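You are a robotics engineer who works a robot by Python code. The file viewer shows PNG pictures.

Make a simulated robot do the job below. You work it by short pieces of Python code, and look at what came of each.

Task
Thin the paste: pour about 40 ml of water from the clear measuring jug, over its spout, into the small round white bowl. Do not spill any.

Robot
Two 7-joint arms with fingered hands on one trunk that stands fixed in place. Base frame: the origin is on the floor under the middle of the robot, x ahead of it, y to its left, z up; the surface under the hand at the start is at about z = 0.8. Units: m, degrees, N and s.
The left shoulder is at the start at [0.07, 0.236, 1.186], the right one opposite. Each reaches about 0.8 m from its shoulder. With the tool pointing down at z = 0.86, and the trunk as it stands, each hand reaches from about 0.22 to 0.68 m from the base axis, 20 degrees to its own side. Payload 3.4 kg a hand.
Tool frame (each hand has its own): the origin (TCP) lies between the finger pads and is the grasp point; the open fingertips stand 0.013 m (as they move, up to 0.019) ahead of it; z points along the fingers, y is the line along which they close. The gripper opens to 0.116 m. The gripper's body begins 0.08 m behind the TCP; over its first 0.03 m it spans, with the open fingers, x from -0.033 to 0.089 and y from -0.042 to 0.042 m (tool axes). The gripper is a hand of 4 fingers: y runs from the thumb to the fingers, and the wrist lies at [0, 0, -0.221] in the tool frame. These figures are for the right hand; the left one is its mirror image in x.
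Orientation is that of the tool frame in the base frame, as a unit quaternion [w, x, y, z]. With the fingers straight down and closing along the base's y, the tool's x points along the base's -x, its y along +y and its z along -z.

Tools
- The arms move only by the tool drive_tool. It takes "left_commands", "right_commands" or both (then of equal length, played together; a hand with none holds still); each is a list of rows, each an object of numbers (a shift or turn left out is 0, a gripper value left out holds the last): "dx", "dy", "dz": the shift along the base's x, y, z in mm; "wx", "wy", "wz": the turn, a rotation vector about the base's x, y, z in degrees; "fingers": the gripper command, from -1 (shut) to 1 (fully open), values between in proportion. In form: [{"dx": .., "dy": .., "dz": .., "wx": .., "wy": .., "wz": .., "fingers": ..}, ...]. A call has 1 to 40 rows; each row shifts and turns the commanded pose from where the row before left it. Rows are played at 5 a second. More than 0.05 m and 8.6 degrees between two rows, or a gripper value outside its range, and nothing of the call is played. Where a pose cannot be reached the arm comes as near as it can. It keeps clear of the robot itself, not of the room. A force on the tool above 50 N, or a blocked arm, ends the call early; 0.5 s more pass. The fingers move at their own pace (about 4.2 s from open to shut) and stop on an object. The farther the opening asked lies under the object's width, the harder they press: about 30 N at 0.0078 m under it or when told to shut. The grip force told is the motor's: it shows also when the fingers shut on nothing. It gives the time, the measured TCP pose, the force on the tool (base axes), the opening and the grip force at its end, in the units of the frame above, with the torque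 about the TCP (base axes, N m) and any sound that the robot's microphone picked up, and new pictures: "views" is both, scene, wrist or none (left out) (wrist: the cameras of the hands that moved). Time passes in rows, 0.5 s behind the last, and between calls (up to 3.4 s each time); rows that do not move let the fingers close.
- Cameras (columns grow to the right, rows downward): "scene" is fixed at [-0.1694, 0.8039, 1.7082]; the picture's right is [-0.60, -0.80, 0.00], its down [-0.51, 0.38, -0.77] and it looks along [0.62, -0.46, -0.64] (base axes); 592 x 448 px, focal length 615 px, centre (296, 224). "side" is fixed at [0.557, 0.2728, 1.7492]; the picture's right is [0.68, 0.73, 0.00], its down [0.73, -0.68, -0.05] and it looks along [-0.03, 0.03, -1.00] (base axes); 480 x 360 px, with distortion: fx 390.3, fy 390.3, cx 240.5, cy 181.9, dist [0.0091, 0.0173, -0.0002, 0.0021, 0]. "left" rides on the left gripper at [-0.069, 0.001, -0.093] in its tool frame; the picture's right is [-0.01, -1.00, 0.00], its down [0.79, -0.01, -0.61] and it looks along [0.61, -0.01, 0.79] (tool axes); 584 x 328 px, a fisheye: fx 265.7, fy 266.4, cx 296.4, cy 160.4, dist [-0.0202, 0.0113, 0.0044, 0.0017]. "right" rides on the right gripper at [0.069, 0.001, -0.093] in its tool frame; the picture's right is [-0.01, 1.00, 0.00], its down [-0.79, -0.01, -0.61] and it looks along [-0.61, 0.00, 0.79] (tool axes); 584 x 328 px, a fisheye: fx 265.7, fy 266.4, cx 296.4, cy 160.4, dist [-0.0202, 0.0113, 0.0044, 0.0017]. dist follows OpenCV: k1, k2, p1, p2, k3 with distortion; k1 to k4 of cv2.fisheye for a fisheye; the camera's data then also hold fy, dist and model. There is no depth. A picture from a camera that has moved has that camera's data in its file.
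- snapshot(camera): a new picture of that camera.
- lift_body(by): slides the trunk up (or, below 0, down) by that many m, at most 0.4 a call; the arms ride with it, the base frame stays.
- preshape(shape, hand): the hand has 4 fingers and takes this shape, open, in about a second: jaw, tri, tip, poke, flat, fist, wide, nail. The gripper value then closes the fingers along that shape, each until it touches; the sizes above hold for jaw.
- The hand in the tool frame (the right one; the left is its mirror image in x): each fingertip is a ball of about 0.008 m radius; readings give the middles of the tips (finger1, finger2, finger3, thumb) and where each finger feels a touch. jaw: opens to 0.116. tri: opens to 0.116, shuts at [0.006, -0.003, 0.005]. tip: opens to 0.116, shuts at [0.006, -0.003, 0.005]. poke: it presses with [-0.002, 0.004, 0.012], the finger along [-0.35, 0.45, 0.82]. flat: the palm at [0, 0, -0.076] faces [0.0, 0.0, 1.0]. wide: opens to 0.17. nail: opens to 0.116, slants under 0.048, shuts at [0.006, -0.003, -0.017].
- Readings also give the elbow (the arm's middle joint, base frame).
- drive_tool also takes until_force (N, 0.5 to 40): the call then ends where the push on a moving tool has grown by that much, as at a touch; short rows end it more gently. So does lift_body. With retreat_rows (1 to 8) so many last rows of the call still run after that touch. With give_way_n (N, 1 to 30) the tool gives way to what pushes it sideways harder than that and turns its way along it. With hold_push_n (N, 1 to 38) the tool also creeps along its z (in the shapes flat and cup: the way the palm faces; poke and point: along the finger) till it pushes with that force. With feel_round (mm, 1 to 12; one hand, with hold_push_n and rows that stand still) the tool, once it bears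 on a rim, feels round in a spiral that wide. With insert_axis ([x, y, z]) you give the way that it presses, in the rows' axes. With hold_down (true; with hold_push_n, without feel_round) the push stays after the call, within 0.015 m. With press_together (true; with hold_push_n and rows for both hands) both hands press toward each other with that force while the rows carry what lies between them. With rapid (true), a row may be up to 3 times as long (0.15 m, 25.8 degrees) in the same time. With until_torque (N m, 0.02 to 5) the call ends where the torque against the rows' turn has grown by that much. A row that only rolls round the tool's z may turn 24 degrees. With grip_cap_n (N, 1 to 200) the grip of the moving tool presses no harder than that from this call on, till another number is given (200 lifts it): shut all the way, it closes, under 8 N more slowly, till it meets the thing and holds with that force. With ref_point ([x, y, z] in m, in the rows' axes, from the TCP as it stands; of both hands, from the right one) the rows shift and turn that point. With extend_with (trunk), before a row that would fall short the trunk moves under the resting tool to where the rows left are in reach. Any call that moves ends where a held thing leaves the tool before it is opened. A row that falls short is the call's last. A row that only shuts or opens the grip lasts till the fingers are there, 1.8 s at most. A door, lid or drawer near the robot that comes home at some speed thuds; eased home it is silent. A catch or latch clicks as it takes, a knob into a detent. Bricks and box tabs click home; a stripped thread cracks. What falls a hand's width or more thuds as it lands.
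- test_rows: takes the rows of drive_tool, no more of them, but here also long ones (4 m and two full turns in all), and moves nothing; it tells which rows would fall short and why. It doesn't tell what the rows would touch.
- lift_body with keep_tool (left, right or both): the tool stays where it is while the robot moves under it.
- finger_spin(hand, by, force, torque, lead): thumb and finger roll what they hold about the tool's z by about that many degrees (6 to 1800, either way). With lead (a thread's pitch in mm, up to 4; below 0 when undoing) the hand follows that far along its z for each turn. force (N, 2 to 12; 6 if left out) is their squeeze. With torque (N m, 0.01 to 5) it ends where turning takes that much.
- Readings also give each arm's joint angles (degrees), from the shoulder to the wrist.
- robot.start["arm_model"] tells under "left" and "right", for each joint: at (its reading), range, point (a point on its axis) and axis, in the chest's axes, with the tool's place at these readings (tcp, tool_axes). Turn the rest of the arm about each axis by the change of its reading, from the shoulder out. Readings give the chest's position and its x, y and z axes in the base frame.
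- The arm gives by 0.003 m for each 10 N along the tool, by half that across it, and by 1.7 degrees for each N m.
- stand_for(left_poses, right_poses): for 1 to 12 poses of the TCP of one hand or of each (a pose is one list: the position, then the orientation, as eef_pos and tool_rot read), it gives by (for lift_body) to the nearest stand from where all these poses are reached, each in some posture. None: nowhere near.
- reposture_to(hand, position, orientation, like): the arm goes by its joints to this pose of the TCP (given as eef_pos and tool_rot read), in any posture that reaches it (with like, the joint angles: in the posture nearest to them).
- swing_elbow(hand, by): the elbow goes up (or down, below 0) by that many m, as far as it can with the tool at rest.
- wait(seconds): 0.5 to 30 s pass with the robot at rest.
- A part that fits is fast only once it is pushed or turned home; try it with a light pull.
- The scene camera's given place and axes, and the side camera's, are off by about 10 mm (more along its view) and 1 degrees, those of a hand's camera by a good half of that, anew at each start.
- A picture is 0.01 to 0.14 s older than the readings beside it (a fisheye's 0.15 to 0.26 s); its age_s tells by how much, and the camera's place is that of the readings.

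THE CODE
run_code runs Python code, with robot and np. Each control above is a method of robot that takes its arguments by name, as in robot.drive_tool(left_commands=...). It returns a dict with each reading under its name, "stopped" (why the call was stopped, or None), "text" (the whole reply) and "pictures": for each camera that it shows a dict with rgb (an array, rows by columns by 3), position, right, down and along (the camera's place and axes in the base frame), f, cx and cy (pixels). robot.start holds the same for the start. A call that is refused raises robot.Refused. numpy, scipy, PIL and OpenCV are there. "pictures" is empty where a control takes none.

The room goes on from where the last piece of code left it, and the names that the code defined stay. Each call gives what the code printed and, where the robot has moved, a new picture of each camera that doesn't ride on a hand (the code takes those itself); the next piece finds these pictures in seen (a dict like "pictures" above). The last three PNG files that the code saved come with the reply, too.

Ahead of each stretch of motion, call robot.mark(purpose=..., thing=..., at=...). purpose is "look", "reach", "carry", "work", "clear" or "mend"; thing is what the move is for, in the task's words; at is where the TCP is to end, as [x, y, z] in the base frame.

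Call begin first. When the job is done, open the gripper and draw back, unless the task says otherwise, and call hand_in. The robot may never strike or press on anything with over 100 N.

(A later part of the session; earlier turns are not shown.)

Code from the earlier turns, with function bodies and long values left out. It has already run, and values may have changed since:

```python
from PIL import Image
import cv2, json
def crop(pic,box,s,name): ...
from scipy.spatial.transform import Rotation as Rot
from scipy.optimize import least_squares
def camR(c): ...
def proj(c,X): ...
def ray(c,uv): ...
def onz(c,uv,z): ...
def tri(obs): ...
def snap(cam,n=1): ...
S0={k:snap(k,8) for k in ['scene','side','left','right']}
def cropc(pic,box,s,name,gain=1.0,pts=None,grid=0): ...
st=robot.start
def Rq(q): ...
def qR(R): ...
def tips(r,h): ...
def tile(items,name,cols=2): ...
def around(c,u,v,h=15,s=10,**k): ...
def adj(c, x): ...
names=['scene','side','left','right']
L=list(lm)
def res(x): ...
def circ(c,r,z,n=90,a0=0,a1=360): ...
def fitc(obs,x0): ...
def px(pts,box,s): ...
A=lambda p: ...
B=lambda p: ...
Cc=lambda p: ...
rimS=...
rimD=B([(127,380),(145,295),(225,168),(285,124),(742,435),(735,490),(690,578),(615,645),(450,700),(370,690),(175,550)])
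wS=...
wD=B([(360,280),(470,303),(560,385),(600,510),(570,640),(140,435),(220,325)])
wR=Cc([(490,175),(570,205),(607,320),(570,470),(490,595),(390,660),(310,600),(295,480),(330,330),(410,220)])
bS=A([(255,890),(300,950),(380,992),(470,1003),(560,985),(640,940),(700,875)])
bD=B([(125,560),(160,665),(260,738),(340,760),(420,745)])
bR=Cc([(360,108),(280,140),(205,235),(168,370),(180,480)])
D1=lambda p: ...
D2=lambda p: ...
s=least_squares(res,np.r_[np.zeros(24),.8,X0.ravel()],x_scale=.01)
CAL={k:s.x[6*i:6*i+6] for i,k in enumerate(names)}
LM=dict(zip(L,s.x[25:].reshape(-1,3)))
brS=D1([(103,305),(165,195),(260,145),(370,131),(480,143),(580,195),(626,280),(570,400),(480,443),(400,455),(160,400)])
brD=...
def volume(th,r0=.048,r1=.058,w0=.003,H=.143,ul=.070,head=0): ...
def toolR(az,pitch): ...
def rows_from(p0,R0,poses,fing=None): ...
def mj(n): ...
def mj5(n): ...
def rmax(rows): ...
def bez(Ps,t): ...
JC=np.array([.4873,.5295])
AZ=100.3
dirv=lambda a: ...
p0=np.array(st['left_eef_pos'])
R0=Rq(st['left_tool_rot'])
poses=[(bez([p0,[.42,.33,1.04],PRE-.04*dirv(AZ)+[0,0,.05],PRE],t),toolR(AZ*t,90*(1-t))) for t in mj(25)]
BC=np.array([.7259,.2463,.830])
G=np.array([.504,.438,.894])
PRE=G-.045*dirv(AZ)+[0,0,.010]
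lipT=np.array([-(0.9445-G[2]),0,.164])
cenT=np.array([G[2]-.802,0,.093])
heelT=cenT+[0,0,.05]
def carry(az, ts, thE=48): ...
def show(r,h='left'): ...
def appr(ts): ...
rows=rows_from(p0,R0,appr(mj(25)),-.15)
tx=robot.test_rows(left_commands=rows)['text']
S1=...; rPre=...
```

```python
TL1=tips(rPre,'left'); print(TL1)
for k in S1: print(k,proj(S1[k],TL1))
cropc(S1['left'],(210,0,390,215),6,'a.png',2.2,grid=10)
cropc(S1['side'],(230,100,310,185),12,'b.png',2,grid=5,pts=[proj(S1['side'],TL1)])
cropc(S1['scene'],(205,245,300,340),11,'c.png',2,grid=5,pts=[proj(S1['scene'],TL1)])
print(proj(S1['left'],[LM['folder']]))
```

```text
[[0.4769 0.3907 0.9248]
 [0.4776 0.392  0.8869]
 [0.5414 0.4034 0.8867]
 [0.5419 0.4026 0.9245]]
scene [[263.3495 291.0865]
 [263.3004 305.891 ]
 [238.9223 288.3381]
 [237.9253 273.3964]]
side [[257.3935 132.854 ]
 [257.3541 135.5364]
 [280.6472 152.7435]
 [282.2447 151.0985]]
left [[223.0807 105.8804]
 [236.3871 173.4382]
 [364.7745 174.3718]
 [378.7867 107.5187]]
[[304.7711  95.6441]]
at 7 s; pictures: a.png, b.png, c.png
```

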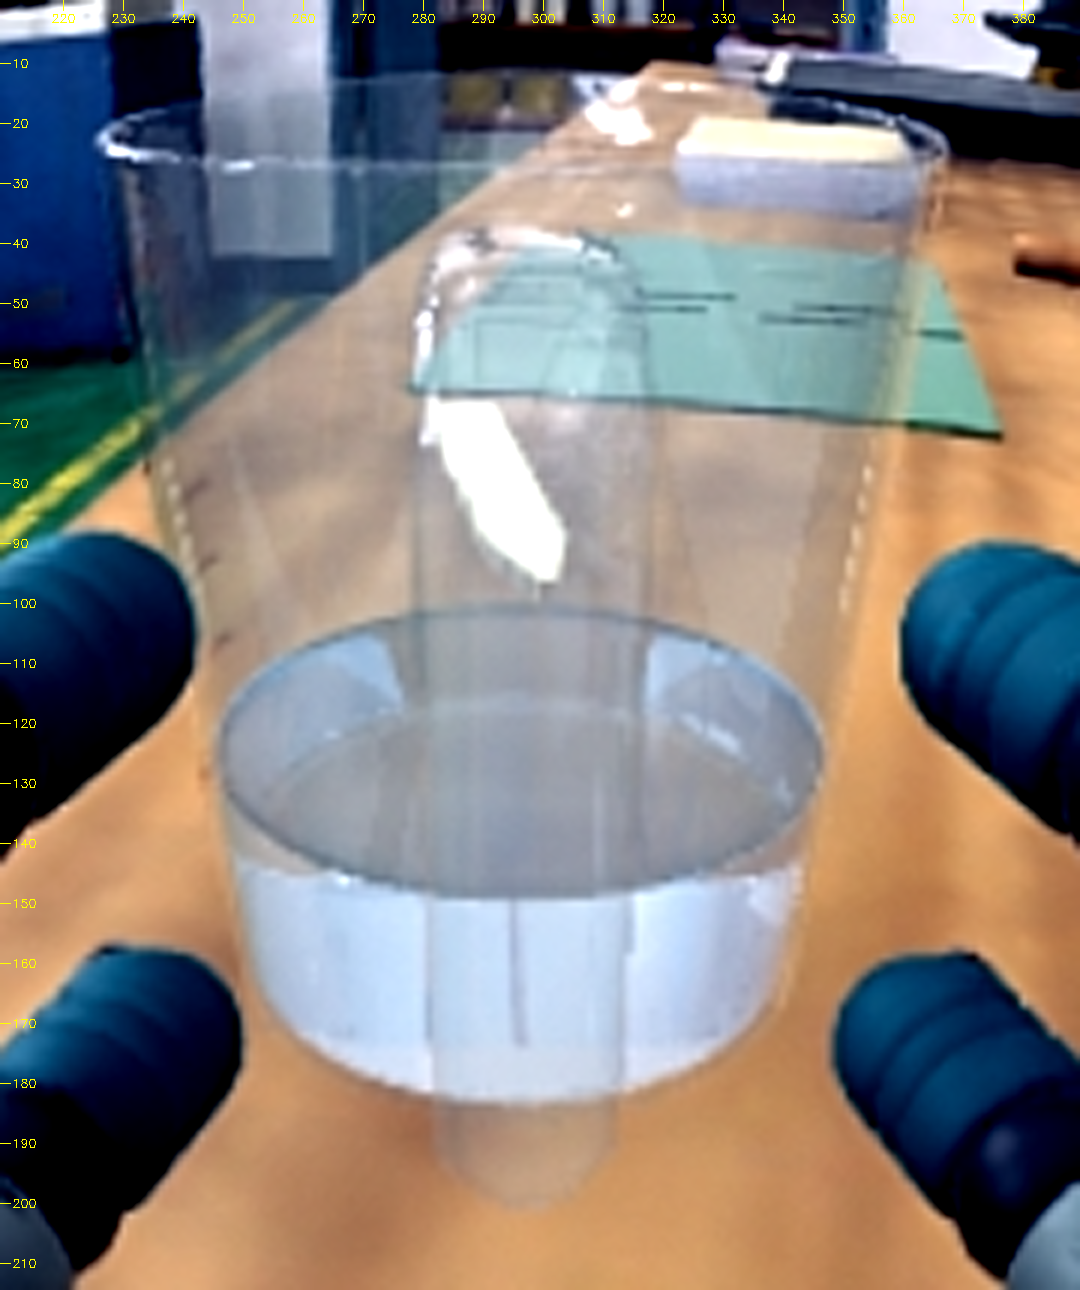

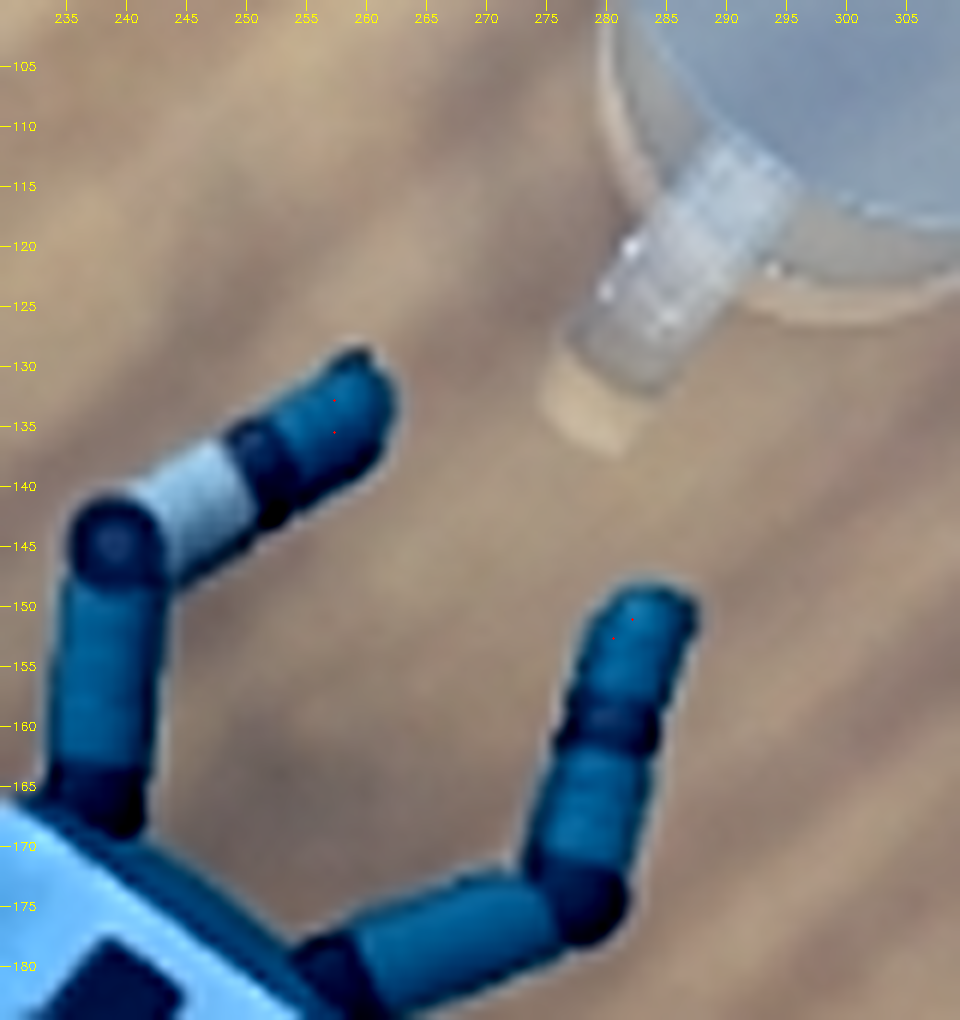

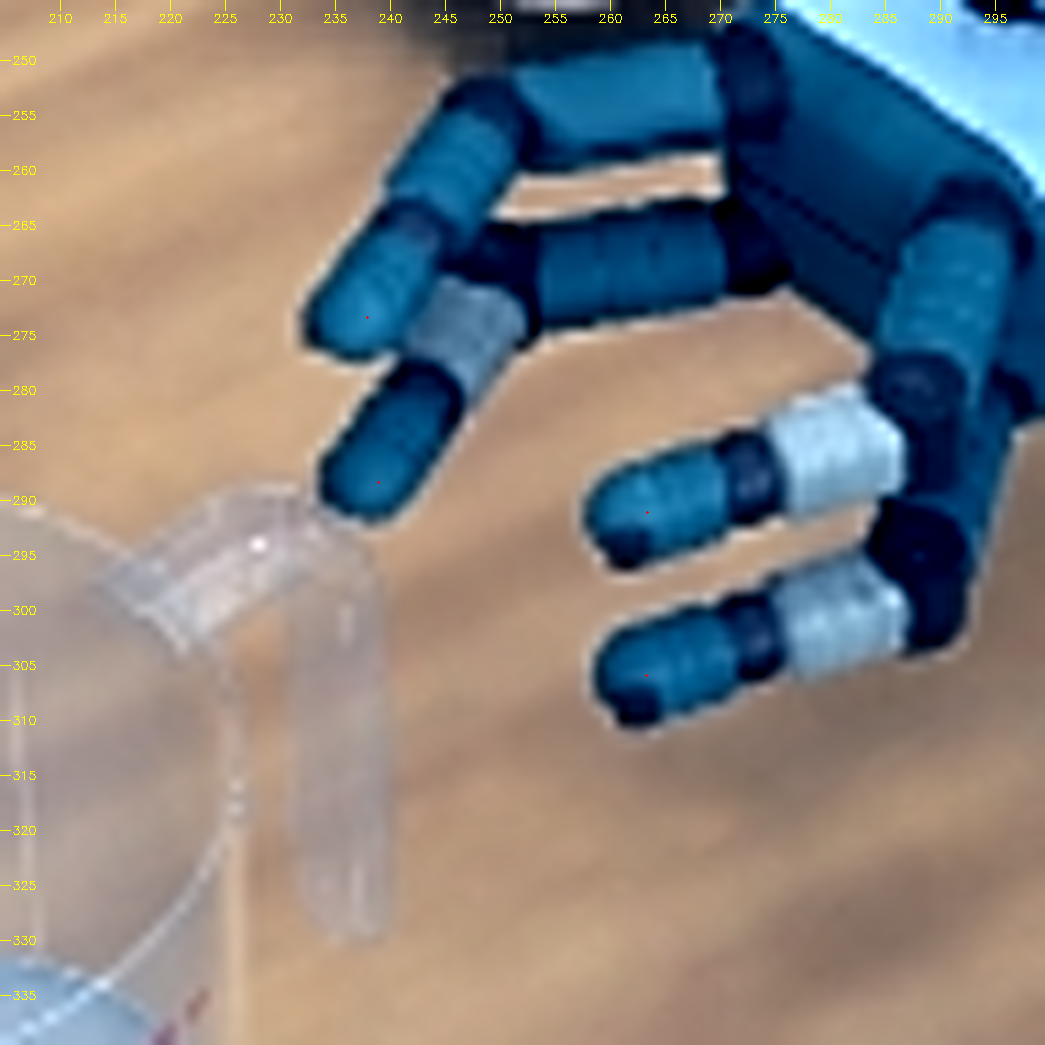

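```python
E=lambda p:px(p,(210,0),6)
rimL=E([(102,142),(943,150),(250,163),(450,166),(200,108),(830,107)])
wL=E([(219,745),(260,680),(350,630),(520,603),(680,630),(780,683),(824,760),(780,832),(660,885),(520,899),(400,886),(290,845),(235,792)])
bL=E([(262,995),(310,1050),(400,1088),(520,1104),(640,1088),(730,1045),(772,990),(340,735),(420,707),(520,695),(660,715),(735,748)])
raw1=rPre['pictures']['left']
known2=[('scene',TL1[0],(262.8,291.2),.7),('scene',TL1[1],(263.3,305.5),.7),('scene',TL1[2],(238.3,287.3),.7),('scene',TL1[3],(237.2,272.6),.7),('side',TL1[0],(258.2,133),.7),('side',TL1[3],(283,152),.7),
 ('left1',TL1[0],(224,106),2),('left1',TL1[1],(234.5,172.5),2),('left1',TL1[2],(363.5,174),2),('left1',TL1[3],(377.5,107.5),2)]
def cres(c,uv,x):
    q=proj(c,circ(x[:2],x[3],x[2],241)); a=q[:-1]; d=q[1:]-a; out=[]
    for p in uv:
        t=np.clip(((p-a)*d).sum(1)/(d*d).sum(1),0,1); e=p-a-t[:,None]*d; i=np.argmin((e*e).sum(1))
        out.append((d[i,0]*e[i,1]-d[i,1]*e[i,0])/np.linalg.norm(d[i]))
    return np.array(out)
nb=25+3*len(L)
def res2(x):
    r=list(res(x[:nb])); C={k:adj(S0[k],x[6*i:6*i+6]) for i,k in enumerate(names)}; C['left1']=adj(raw1,x[12:18])
    X=x[25:nb].reshape(-1,3); j=x[nb:]
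    for k,Pt,uv,s in known2: r+=list((proj(C[k],Pt)[0]-uv)/s)
    r+=list((proj(C['left1'],X[L.index('folder')])[0]-(300.3,96))/.6)
    for obs,z,rad in (([('scene',rimS),('side',rimD),('left1',rimL)],j[2],j[3]),([('scene',wS),('side',wD),('left1',wL),('right',wR)],j[4],j[5]),([('scene',bS),('side',bD),('left1',bL),('right',bR)],j[6],j[7])):
        for k,uv in obs: r+=list(cres(C[k],uv,[j[0],j[1],z,rad])/.7)
    r.append((j[6]-x[24]-.003)/.002)
    return np.array(r)
s2=least_squares(res2,np.r_[s.x,JC,.9446,.0593,.845,.051,.805,.048],x_scale=.01)
print(s2.cost,len(s2.fun)); print(s2.x[:24].reshape(4,6)); print('table',s2.x[24]); print('jug',s2.x[nb:]); print(np.sqrt(np.diag(np.linalg.inv(s2.jac.T@s2.jac)))[nb:])
CAL={k:s2.x[6*i:6*i+6] for i,k in enumerate(names)}; ZT=s2.x[24]; J=s2.x[nb:]; JC=J[:2]
sc,sd,lc,rc=[adj(S0[k],CAL[k]) for k in names]; l1=adj(raw1,CAL['left']); l1['rgbf']=S1['left']['rgbf']
print('bowl rim',fitc([(sc,brS),(sd,brD)],[.72,.25,.83,.04]))
pS=D1([(168,380),(195,322),(270,268),(365,251),(460,263),(535,305),(567,365)]); pD=D2([(903,300),(955,170),(1085,117),(1215,170),(1270,300),(1215,432),(1085,484),(955,430)])
print('paste',fitc([(sc,pS),(sd,pD)],[.72,.25,.81,.03]))
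def pol(X): d=X[...,:2]-JC; return np.hypot(d[...,0],d[...,1]),np.degrees(np.arctan2(d[...,1],d[...,0])),X[...,2]
print('spout',pol(tri([(sc,A([(103,540)])[0]),(sd,B([(665,92)])[0])])[0]))
print('hend',pol(tri([(sc,A([(825,450)])[0]),(sd,(278.3,134.3)),(l1,E([(525,1205)])[0])])[0]))
# outer wall from the silhouette
for uv in E([(125,200),(150,460),(215,770),(925,200),(880,500),(850,640),(830,780)]):
    d=ray(l1,uv)[0]; t=(JC-l1['position'][:2])@d[:2]/(d[:2]@d[:2]); print('wall',np.array(pol(l1['position']+t*d)))
def hbox(az,r0,r1,hw,z0,z1):
    u=dirv(az); v=dirv(az+90); c=np.r_[JC,0]; o=[]
    for r in (r0,r1):
        o.append(np.concatenate([np.linspace(c+u*r+v*s*hw+[0,0,z0],c+u*r+v*s*hw+[0,0,z1],20) for s in(-1,1)]+[np.linspace(c+u*r-v*hw+[0,0,z],c+u*r+v*hw+[0,0,z],10) for z in (z0,z1)]))
    return o
hb=hbox(-79.7,.089,.096,.010,.832,.922)
tile([(sc,(205,280,250,335),12,dict(gain=2.5,pts=[proj(sc,m) for m in hb])),(sd,(265,100,310,145),12,dict(gain=2.5,pts=[proj(sd,m) for m in hb])),(l1,(230,0,370,215),4,dict(gain=2,pts=[proj(l1,m) for m in hb]))],'a.png',3)
```

```text
224.83445980861467 252
[[ 0.0017  0.0016  0.0033 -0.0037  0.0007  0.0062]
 [ 0.004  -0.0021 -0.0053  0.0074  0.0132  0.0026]
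 [-0.0034  0.0019  0.0022  0.003  -0.0066 -0.001 ]
 [-0.0004  0.0012  0.0005 -0.0031 -0.0004  0.0059]]
table 0.8060750225800404
jug [0.485  0.5279 0.9443 0.059  0.8441 0.05   0.8163 0.0567]
[0.0005 0.0007 0.0005 0.0003 0.0006 0.0002 0.0007 0.0003]
bowl rim (array([0.724 , 0.2447, 0.8295, 0.0413]), np.float64(0.0011059460683935374))
paste (array([0.7248, 0.2447, 0.8115, 0.0314]), np.float64(0.000623801626116402))
spout (np.float64(0.07024015874893057), np.float64(99.7015267101449), array(0.9425))
hend (np.float64(0.09375133991034479), np.float64(-79.40436898218614), array(0.8288))
wall [   0.0562 -156.1492    0.9352]
wall [   0.0557 -156.2758    0.8961]
wall [   0.0506 -157.5764    0.8421]
wall [ 0.056  -4.2622  0.9362]
wall [ 0.0539 -3.721   0.8904]
wall [ 0.0518 -3.1886  0.8667]
wall [ 0.0514 -3.0807  0.8414]
at 7 s; pictures: a.png
```

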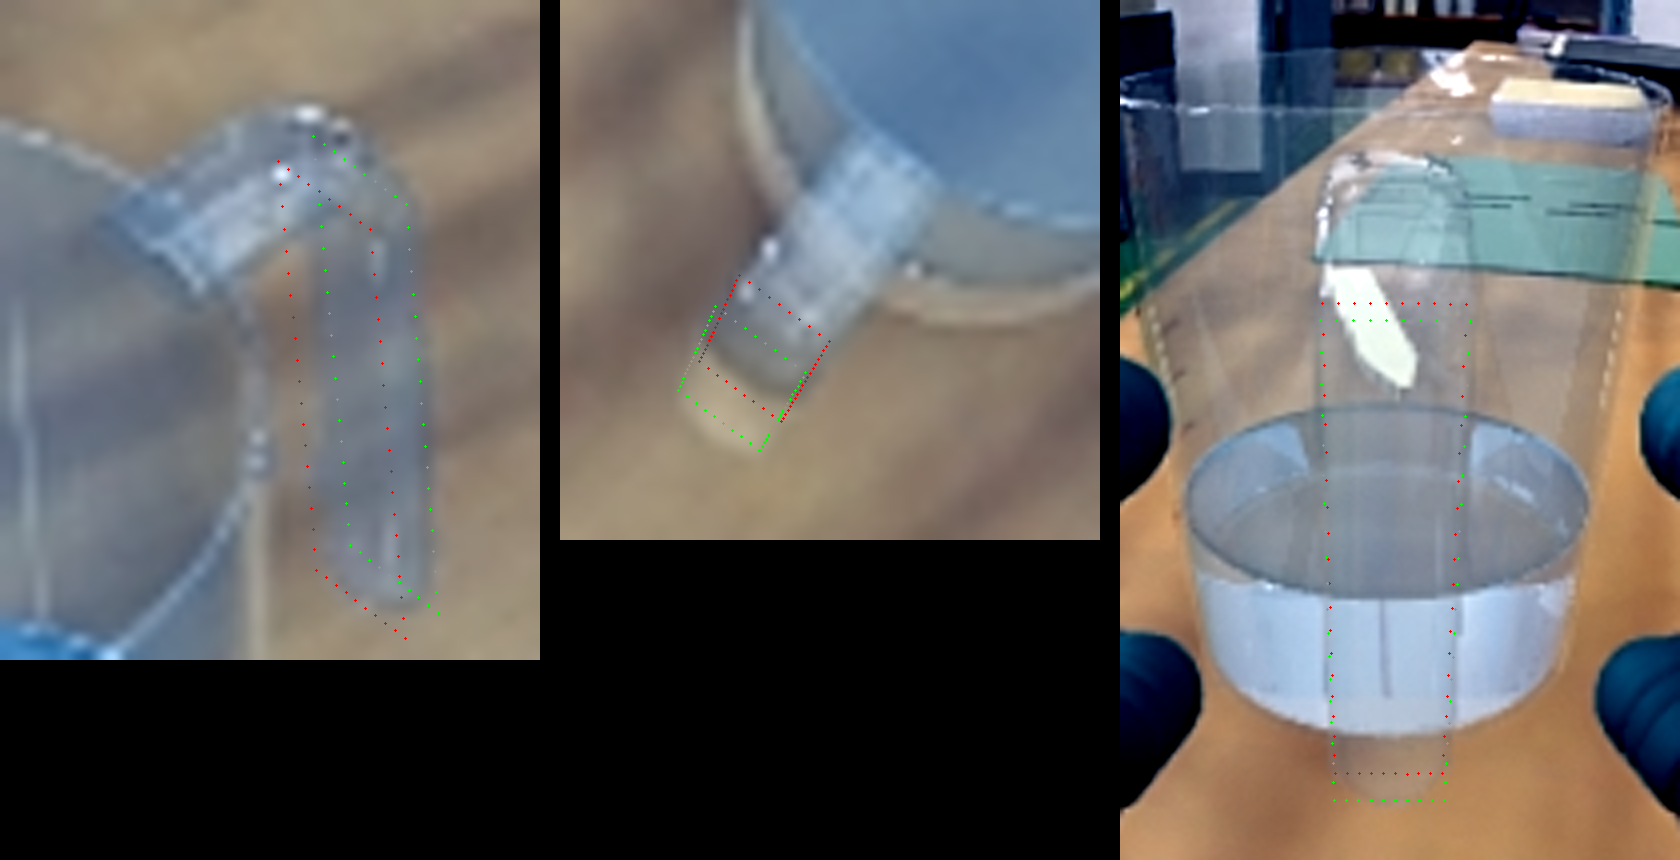

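```python
def res3(x):
    r=list(res(x[:nb])); C={k:adj(S0[k],x[6*i:6*i+6]) for i,k in enumerate(names)}; C['left1']=adj(raw1,x[12:18])
    X=x[25:nb].reshape(-1,3); j=x[nb:]
    for k,Pt,uv,s in known2: r+=list((proj(C[k],Pt)[0]-uv)/s)
    r+=list((proj(C['left1'],X[L.index('folder')])[0]-(300.3,96))/.6)
    for obs,z,rad in (([('scene',rimS),('side',rimD),('left1',rimL[:4])],j[2],j[3]),([('scene',wS),('side',wD),('left1',wL),('right',wR)],j[4],j[5])):
        for k,uv in obs: r+=list(cres(C[k],uv,[j[0],j[1],z,rad])/.7)
    return np.array(r)
s3=least_squares(res3,np.r_[s.x,.4873,.5295,.9446,.0593,.845,.051],x_scale=.01)
print(s3.cost,len(s3.fun)); print(s3.x[:24].reshape(4,6)); print('table',s3.x[24]); print('jug',s3.x[nb:]); print(s3.fun[126:].round(1))
CAL={k:s3.x[6*i:6*i+6] for i,k in enumerate(names)}; ZT=s3.x[24]; J=s3.x[nb:]; JC=J[:2]
sc,sd,lc,rc=[adj(S0[k],CAL[k]) for k in names]; l1=adj(raw1,CAL['left']); l1['rgbf']=S1['left']['rgbf']
for obs in ([(l1,bL)],[(l1,bL[:7]),(sc,bS)],[(l1,bL),(sc,bS),(sd,bD),(rc,bR)]):
    f=least_squares(lambda x:np.concatenate([cres(c,uv,[*JC,*x]) for c,uv in obs]),[.805,.048],x_scale=.01); print(f.x,f.fun.round(1))
print('bowl rim',fitc([(sc,brS),(sd,brD)],[.72,.25,.83,.04])); print('paste',fitc([(sc,pS),(sd,pD)],[.72,.25,.81,.03]))
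print('spout',pol(tri([(sc,A([(103,540)])[0]),(sd,B([(665,92)])[0])])[0]))
print('hend',pol(tri([(sc,A([(825,450)])[0]),(sd,(278.3,134.3)),(l1,E([(525,1205)])[0])])[0]))
ms=[circ(JC,J[3],J[2]),circ(JC,J[5],J[4]),circ(JC,.0475,.804)]+hbox(-79.6,.090,.096,.010,.832,.922)
tile([(sc,(145,280,250,400),7,dict(gain=2.5,pts=[proj(sc,m) for m in ms])),(l1,(210,0,390,215),4,dict(gain=2,pts=[proj(l1,m) for m in ms]))],'a.png',2)
```

```text
26.915771662400978 220
[[ 0.0058 -0.004   0.0015  0.001   0.0048  0.006 ]
 [-0.0007  0.0003 -0.006   0.003   0.0064  0.0031]
 [-0.0035  0.0031 -0.0001 -0.0018 -0.0065 -0.0032]
 [-0.0008  0.0005  0.0023 -0.0023 -0.0032  0.0063]]
table 0.8026549237777926
jug [0.4851 0.5288 0.9455 0.0593 0.844  0.0506]
[ 0.2 -0.8 -0.7 -0.1  0.3  0.6  0.5  0.3 -0.1  0.4 -0.  -0.5 -0.8 -0.1  0.5  0.4  0.1 -0.1  0.  -0.2  1.  -0.1 -0.6 -0.4 -0.5 -0.   0.  -0.3 -0.1
 -0.2  0.2  1.   0.6  0.2 -0.   0.2  0.2 -0.3 -0.4 -0.5 -1.  -0.1  0.3  0.1  0.5  0.3  0.1  0.7 -0.2 -0.3 -0.7 -0.1  0.3  0.9  0.6  0.3 -0.4 -0.3
  0.2  0.2 -0.1 -0.4  0.2  0.1  0.6  1.   0.7  0.4  0.7 -0.2  0.5 -0.1 -0.6 -0.3  0.  -0.8 -1.2 -0.1  0.1  0.2 -0.1 -0.2 -0.4 -1.1  0.2 -0.   0.4
 -0.2  0.1  1.5 -0.2 -0.3  0.7  0.3]
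[0.8171 0.0596] [-3.1  0.8  2.3  2.9  2.1 -0.3 -4.8 -0.5  0.7  1.3  0.9 -0. ]
[0.8033 0.0484] [ 0.6  0.9  0.  -0.2 -0.1 -0.1 -0.9  0.3  0.2  0.1  0.  -0.1 -0.4 -0.5]
[0.8162 0.0572] [-1.5  2.2  3.5  4.   3.3  1.1 -3.2  1.3  2.3  2.9  2.6  1.8 -3.4 -1.6 -0.3  0.3  0.1 -0.6 -1.9 -4.  -4.1 -4.9 -4.4 -4.4 -0.4  1.8  2.6  1.8 -0. ]
bowl rim (array([0.7239, 0.2469, 0.8295, 0.0412]), np.float64(0.001257113421818494))
paste (array([0.7248, 0.247 , 0.8113, 0.0314]), np.float64(0.0005623302991097714))
spout (np.float64(0.07072537441823626), np.float64(100.20581375134195), array(0.9447))
hend (np.float64(0.09326532056042185), np.float64(-79.40672196133929), array(0.8281))
at 7 s; pictures: a.png
```

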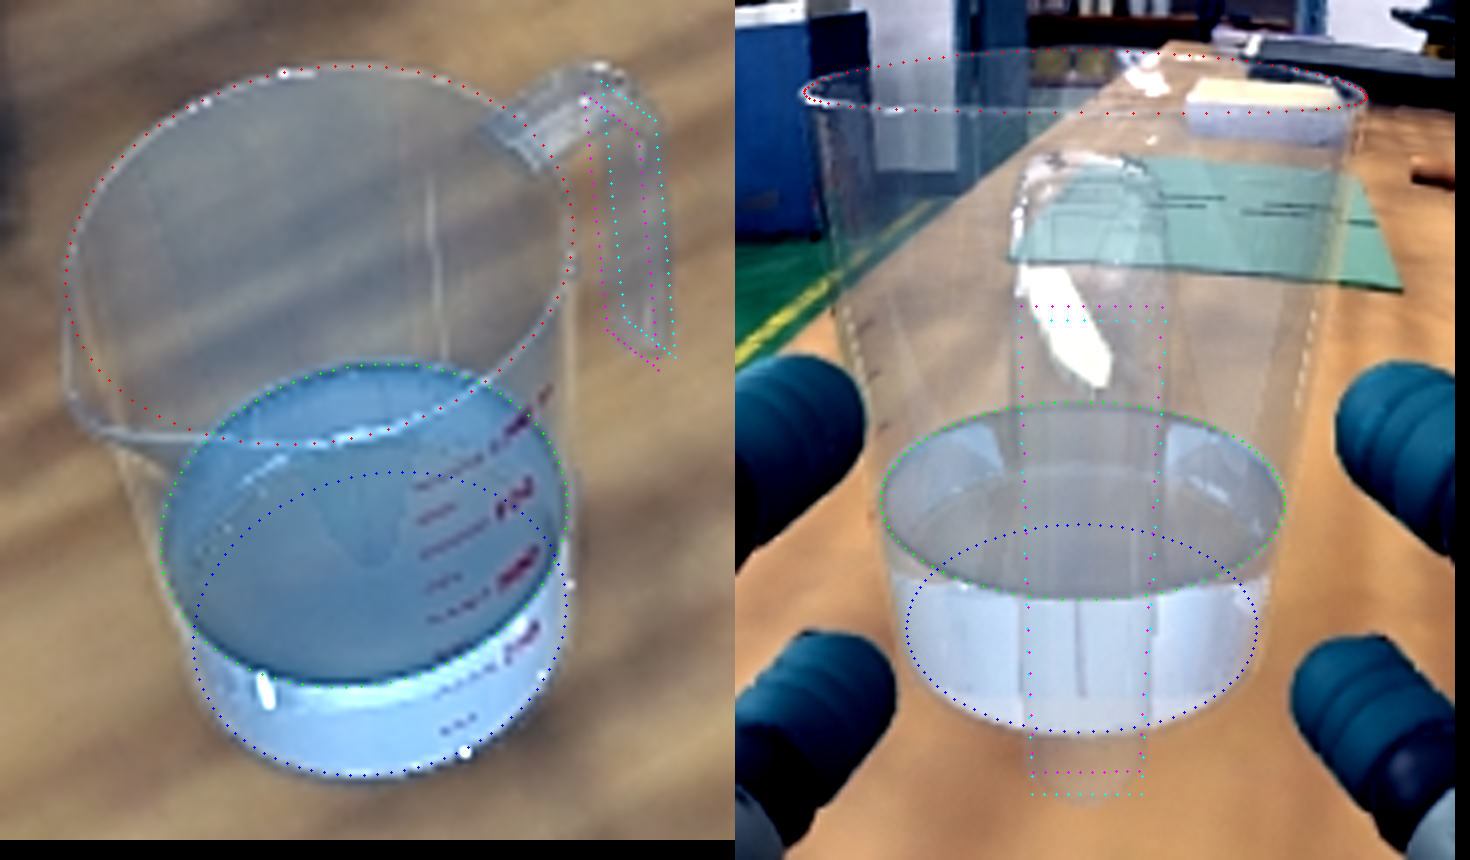

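```python
AZ=100.4; BC=np.array([.7241,.2469,.8295])
G=np.r_[JC,.893]-.0235*dirv(AZ)
def pose(r): return np.array(r['left_eef_pos']),Rq(r['left_tool_rot'])
def lin(pa,Ra,pb,Rb,ts):
    w=(Rb*Ra.inv()).as_rotvec(); return [(pa+(pb-pa)*t,Rot.from_rotvec(w*t)*Ra) for t in ts]
pa,Ra=pose(rPre)
ps=[(bez([pa,G-.07*dirv(AZ),G-.035*dirv(AZ),G],t),R) for t,(_,R) in zip(mj(18),lin(pa,Ra,G,toolR(AZ,0),mj(18)))]
rows=rows_from(pa,Ra,ps,1.0); print(G,rmax(rows))
def look(n=4): return {k:adj(snap(k,n),CAL[k]) for k in ['scene','side','left']}
tx=robot.test_rows(left_commands=rows)['text']; print(tx)
if tx.startswith('every row'):
    robot.mark(purpose='reach',thing='clear measuring jug',at=G.tolist())
    r=robot.drive_tool(left_commands=rows); show(r); rIn=r
    S2=look(); T2=tips(r,'left'); print(pol(T2))
    cropc(S2['left'],(0,0,584,328),2,'a.png',pts=[proj(S2['left'],m) for m in ms],grid=20)
    tile([(S2['side'],(245,55,350,165),7,dict(gain=1.8)),(S2['scene'],(145,265,275,395),6,dict(gain=1.8))],'b.png')
```

```text
[0.4893 0.5057 0.893 ] (np.float64(9.50949488669088), np.float64(0.01884144368141677))
every row is in reach
left fingertips at the last pose, as now bent (base frame): [[0.456, 0.504, 0.911], [0.457, 0.504, 0.873], [0.521, 0.516, 0.873], [0.522, 0.515, 0.911]]
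t 11.8 stopped None
  eef_pos [0.4898, 0.5059, 0.8919]
  tool_rot [-0.452, 0.545, -0.453, -0.542]
  ft_force [1.3, 0.1, 0.2]
  wrist_torque [0.0, 0.01, 0.03]
  gripper_width 0.115
  finger_force 0.0
  fingertips [[-0.0188, 0.0659, 0.0049], [0.0192, 0.0662, 0.0055], [0.0194, -0.0664, 0.0047], [-0.0194, -0.0651, 0.0041]]
  joint angles [76.7, 25.5, -135.7, 51.9, -129.9, 110.0, 51.4]
  elbow [0.3139, 0.3354, 1.1104]
  az,pitch,roll [100.4405   0.2386  -0.0933]
(array([0.068 , 0.0681, 0.0695, 0.0683]), array([-153.8399, -154.2519,   -5.2365,   -5.8995]), array([0.9106, 0.8726, 0.8726, 0.9114]))
at 12 s; pictures: scene, side, a.png, b.png
```

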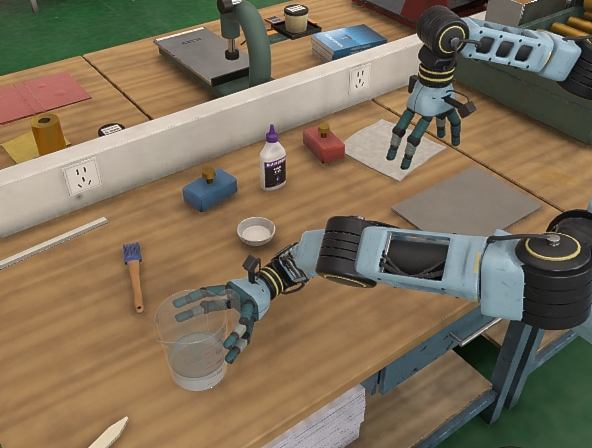

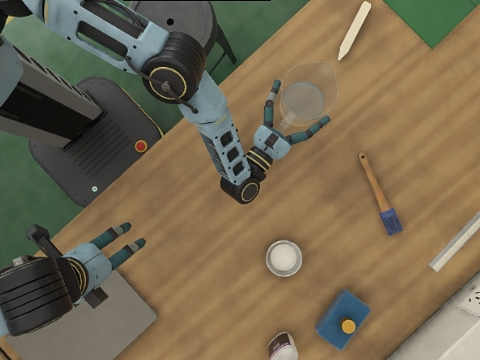

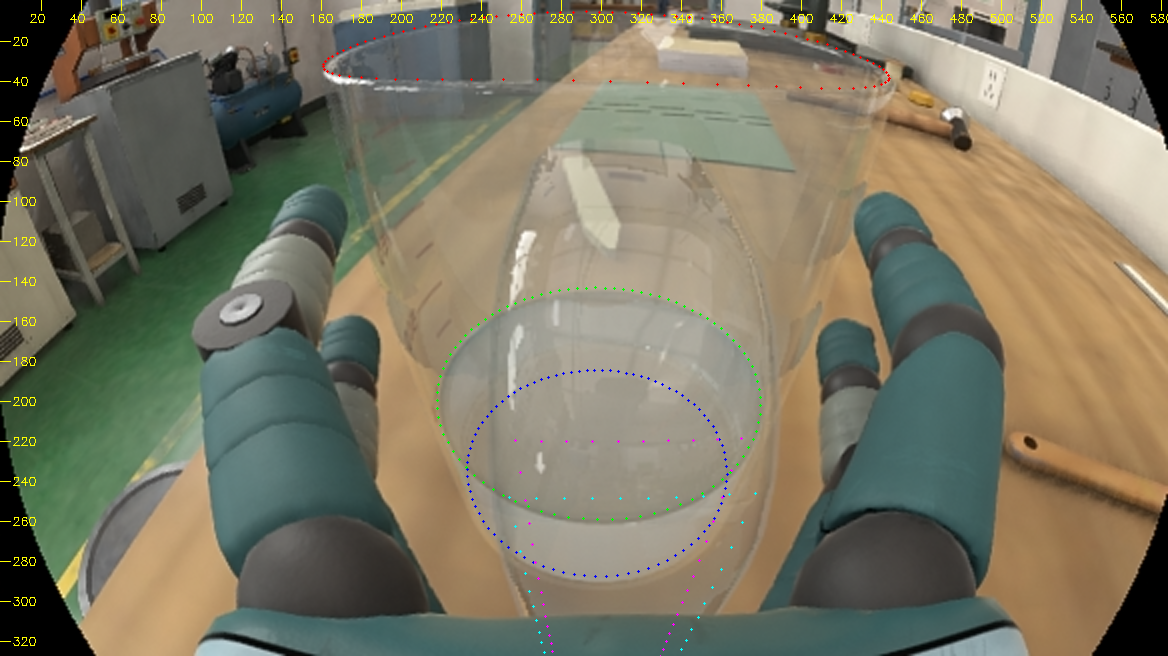

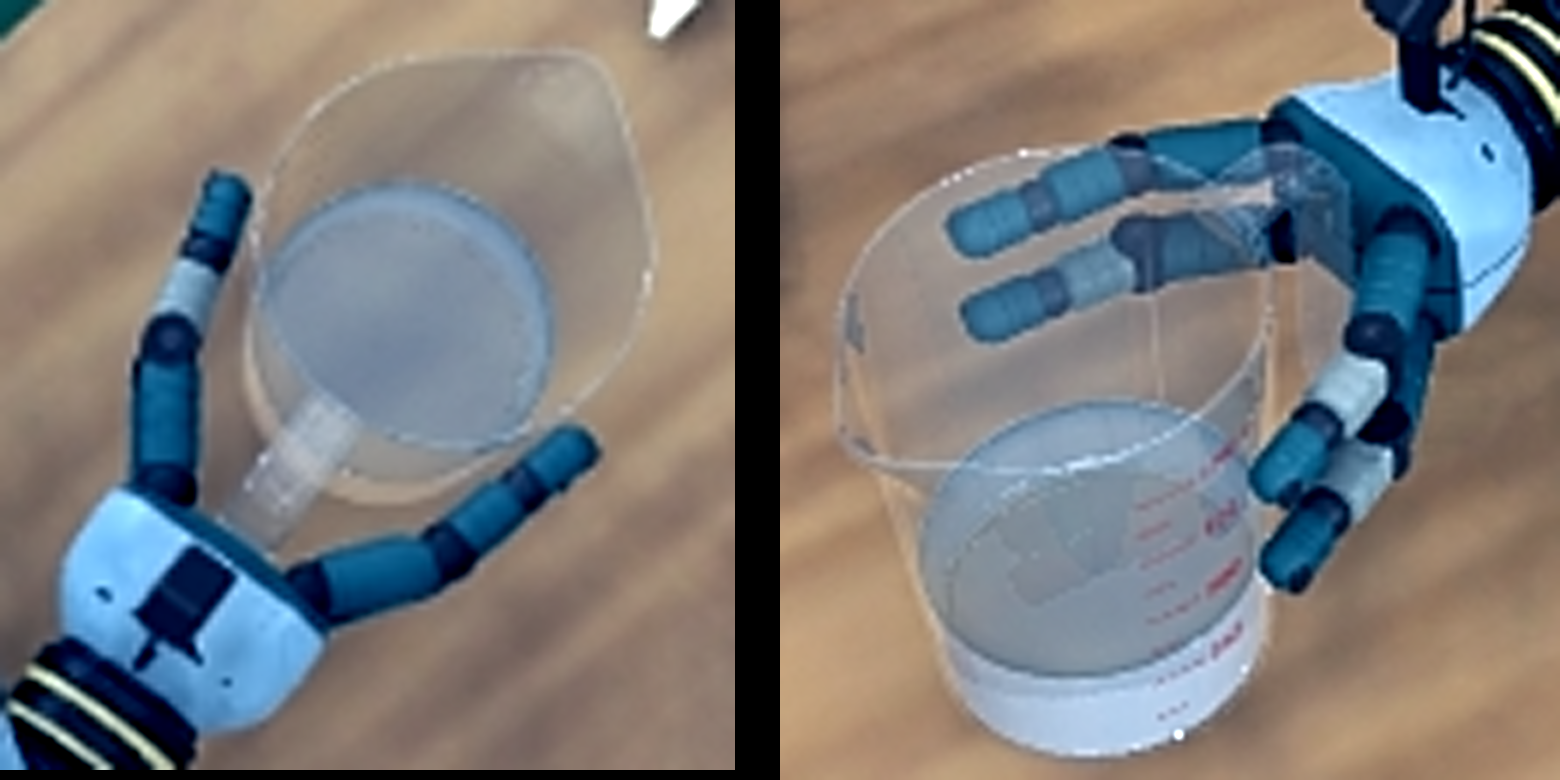

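```python
d=dirv(AZ)*1.3
robot.mark(purpose='reach',thing='clear measuring jug',at=(G+d*.002).tolist())
r=robot.drive_tool(left_commands=[dict(dx=d[0],dy=d[1]),dict(dx=d[0],dy=d[1]),dict(fingers=1.0),dict(fingers=-1),dict(fingers=-1),dict(fingers=-1),dict(fingers=-1)])
print(r['text']); rG=r
S3=look()
cropc(S3['left'],(0,0,584,328),2,'a.png',pts=[proj(S3['left'],m) for m in ms[:3]],grid=20)
tile([(S3['side'],(245,55,350,165),7,dict(gain=1.8)),(S3['scene'],(145,265,275,395),6,dict(gain=1.8))],'b.png')
```

```text
t: 14.2
left_eef_pos: [0.4895, 0.507, 0.8921]
left_tool_rot: [-0.451, 0.544, -0.453, -0.543]
left_ft_force: [0.7, -0.2, 0.6]
left_mean force: [0.65, -0.4, -0.07]
left_wrist_torque: [-0.04, 0.01, 0.0]
left_gripper_width: 0.1039
left_finger_force: 30.3
left_shape: jaw
left_fingertips: [[-0.0191, 0.0584, 0.0051], [0.0191, 0.0573, 0.0042], [0.0196, -0.0572, 0.0051], [-0.0186, -0.0588, 0.0047]]
left_touch: [[-0.0191, 0.055, 0.0059], [0.0187, 0.0521, 0.0064], [0.0176, -0.0516, 0.0066], [-0.0184, -0.0546, 0.0061]]
left_joint angles: [76.9, 25.8, -135.8, 52.1, -130.0, 109.8, 51.3]
left_elbow: [0.3148, 0.3369, 1.1092]
right_eef_pos: [0.4737, 0.0251, 1.0894]
right_tool_rot: [-0.001, 0.0, 1.0, -0.001]
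right_ft_force: [1.0, -0.6, 0.3]
right_mean force: [-0.09, 0.12, -0.13]
right_wrist_torque: [0.02, -0.01, 0.01]
right_gripper_width: 0.1156
right_finger_force: 0.1
right_shape: jaw
right_fingertips: [[0.019, 0.0652, 0.0048], [-0.0199, 0.0669, 0.0049], [-0.0188, -0.0653, 0.005], [0.0194, -0.0665, 0.0049]]
right_joint angles: [96.4, 6.1, -74.9, 74.7, -88.0, 106.9, 159.8]
right_elbow: [0.3419, -0.2352, 1.2234]
left joints allow a turn about the tool's z of: [220.0, -130.0]
trunk travel left (down, up): [-0.693, 0.247]
chest position: [0.0046, 0.0003, 1.187]
chest axes: [[1.0, -0.0001, -0.0037], [0.0001, 1.0, -0.001], [0.0037, 0.001, 1.0]]
at 14 s; pictures: scene, side, a.png, b.png
```

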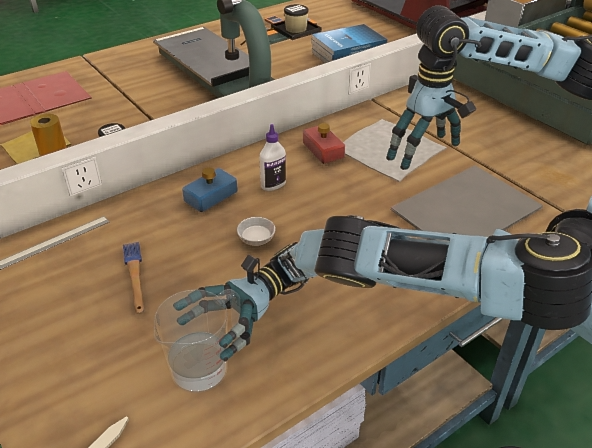

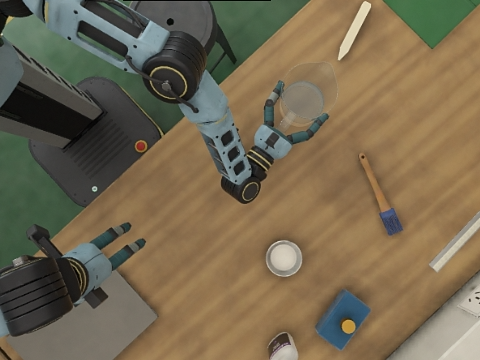

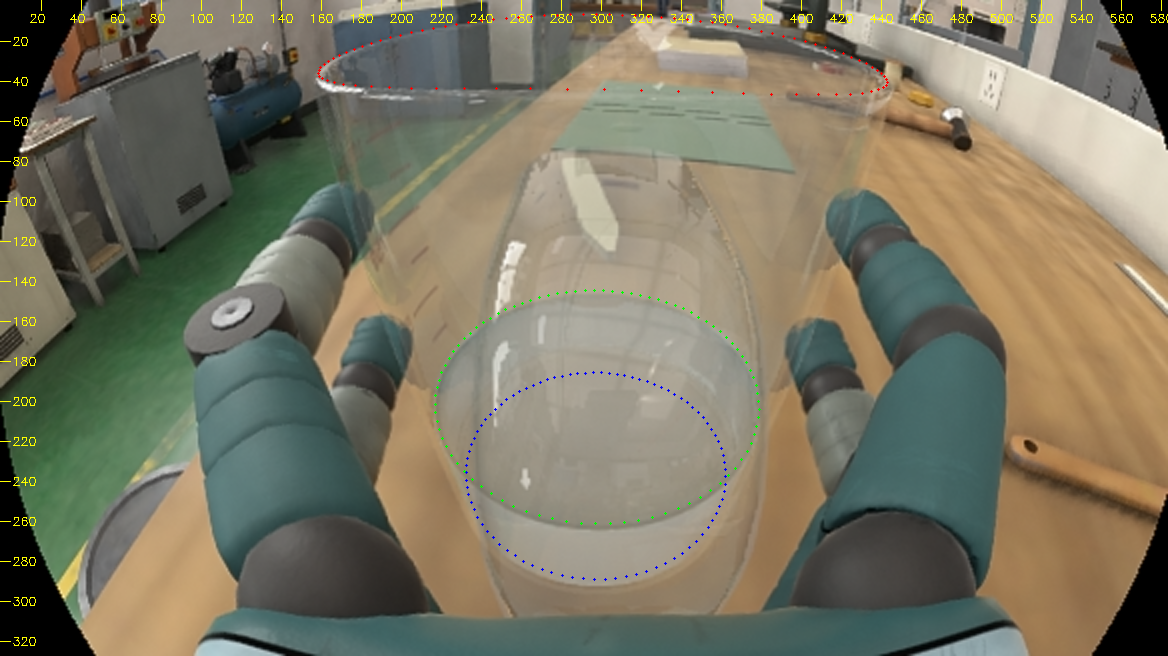

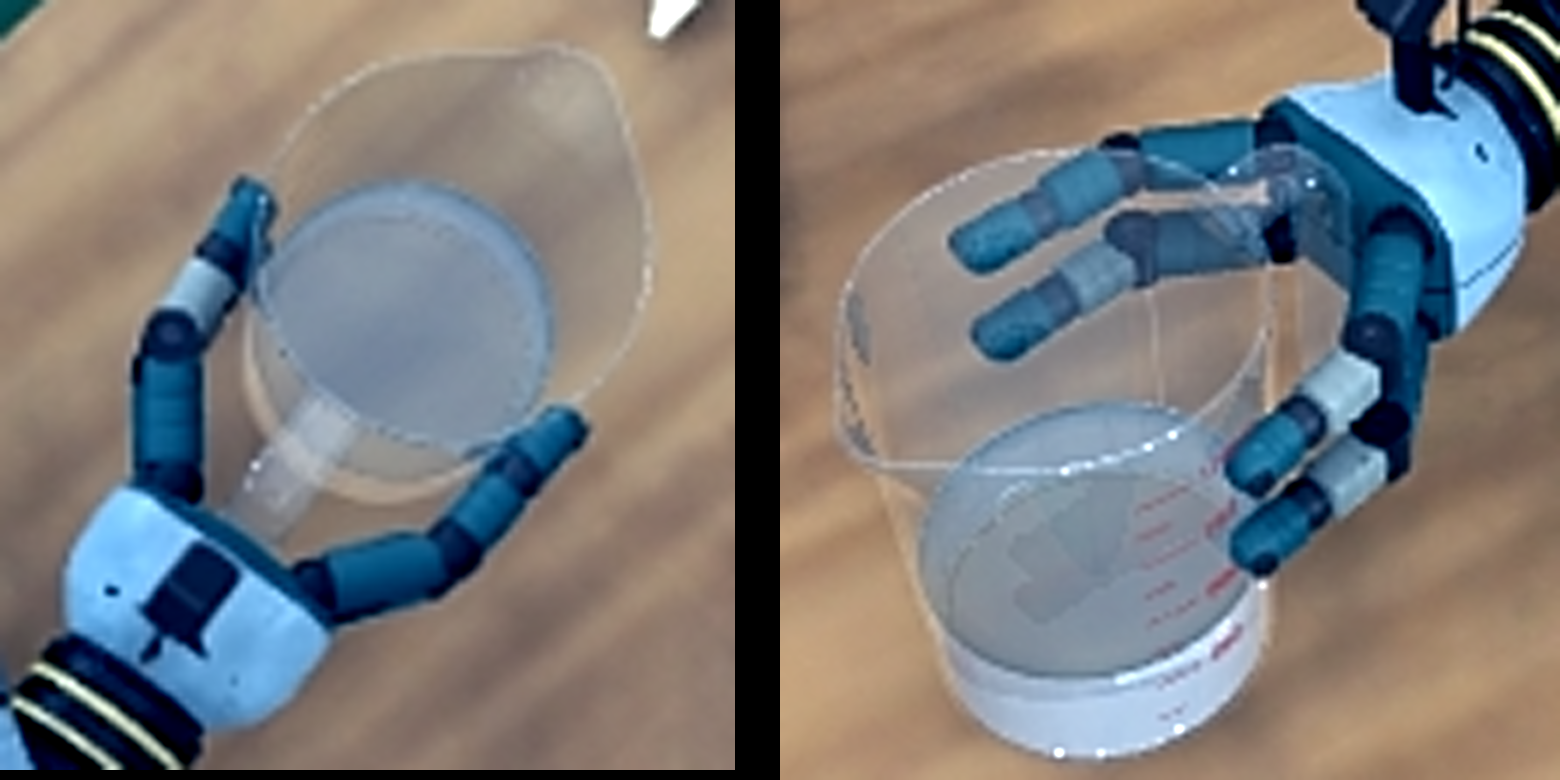

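```python
pG,RG=pose(rG)
rows=rows_from(pG,RG,lin(pG,RG,pG+[0,0,.025],RG,mj(7)))+[dict(dz=0)]*10
robot.mark(purpose='carry',thing='clear measuring jug',at=(pG+[0,0,.025]).tolist())
r=robot.drive_tool(left_commands=rows); show(r); print(r['left_mean force'],r['left_touch'],r['right_mean force']); rL=r
S4=look()
tile([(S3['left'],(120,0,480,328),2,dict(gain=2,grid=20)),(S4['left'],(120,0,480,328),2,dict(gain=2,grid=20))],'a.png')
def ana(a,b,name,s=2):
    ga=a['rgbf'].mean(2); gb=b['rgbf'].mean(2); hp=lambda g:np.clip(128+5*(g-cv2.GaussianBlur(g,(0,0),4)),0,255)
    im=np.dstack([hp(ga),hp(gb),hp(gb)]).astype(np.uint8); Image.fromarray(cv2.resize(im,None,fx=s,fy=s,interpolation=cv2.INTER_CUBIC)).save(name)
ana(S3['left'],S4['left'],'b.png')
```

```text
t 17.7 stopped None
  eef_pos [0.4903, 0.5071, 0.919]
  tool_rot [-0.451, 0.545, -0.453, -0.543]
  ft_force [-0.6, 0.4, -4.2]
  wrist_torque [-0.1, -0.02, 0.0]
  gripper_width 0.1038
  finger_force 30.0
  fingertips [[-0.0191, 0.0584, 0.0051], [0.0191, 0.0573, 0.0042], [0.0196, -0.0572, 0.0051], [-0.0185, -0.0586, 0.0053]]
  joint angles [81.9, 28.8, -136.1, 59.2, -130.3, 112.5, 51.3]
  elbow [0.316, 0.3503, 1.1287]
  az,pitch,roll [100.5549   0.2282   0.0211]
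[-0.12, -0.02, -4.5] [[-0.0189, 0.0551, 0.0059], [0.018, 0.0514, 0.0058], [0.0167, -0.0523, 0.0059], [-0.0194, -0.0534, 0.0063]] [-0.12, 0.08, 0.02]
at 18 s; pictures: scene, side, a.png, b.png
```

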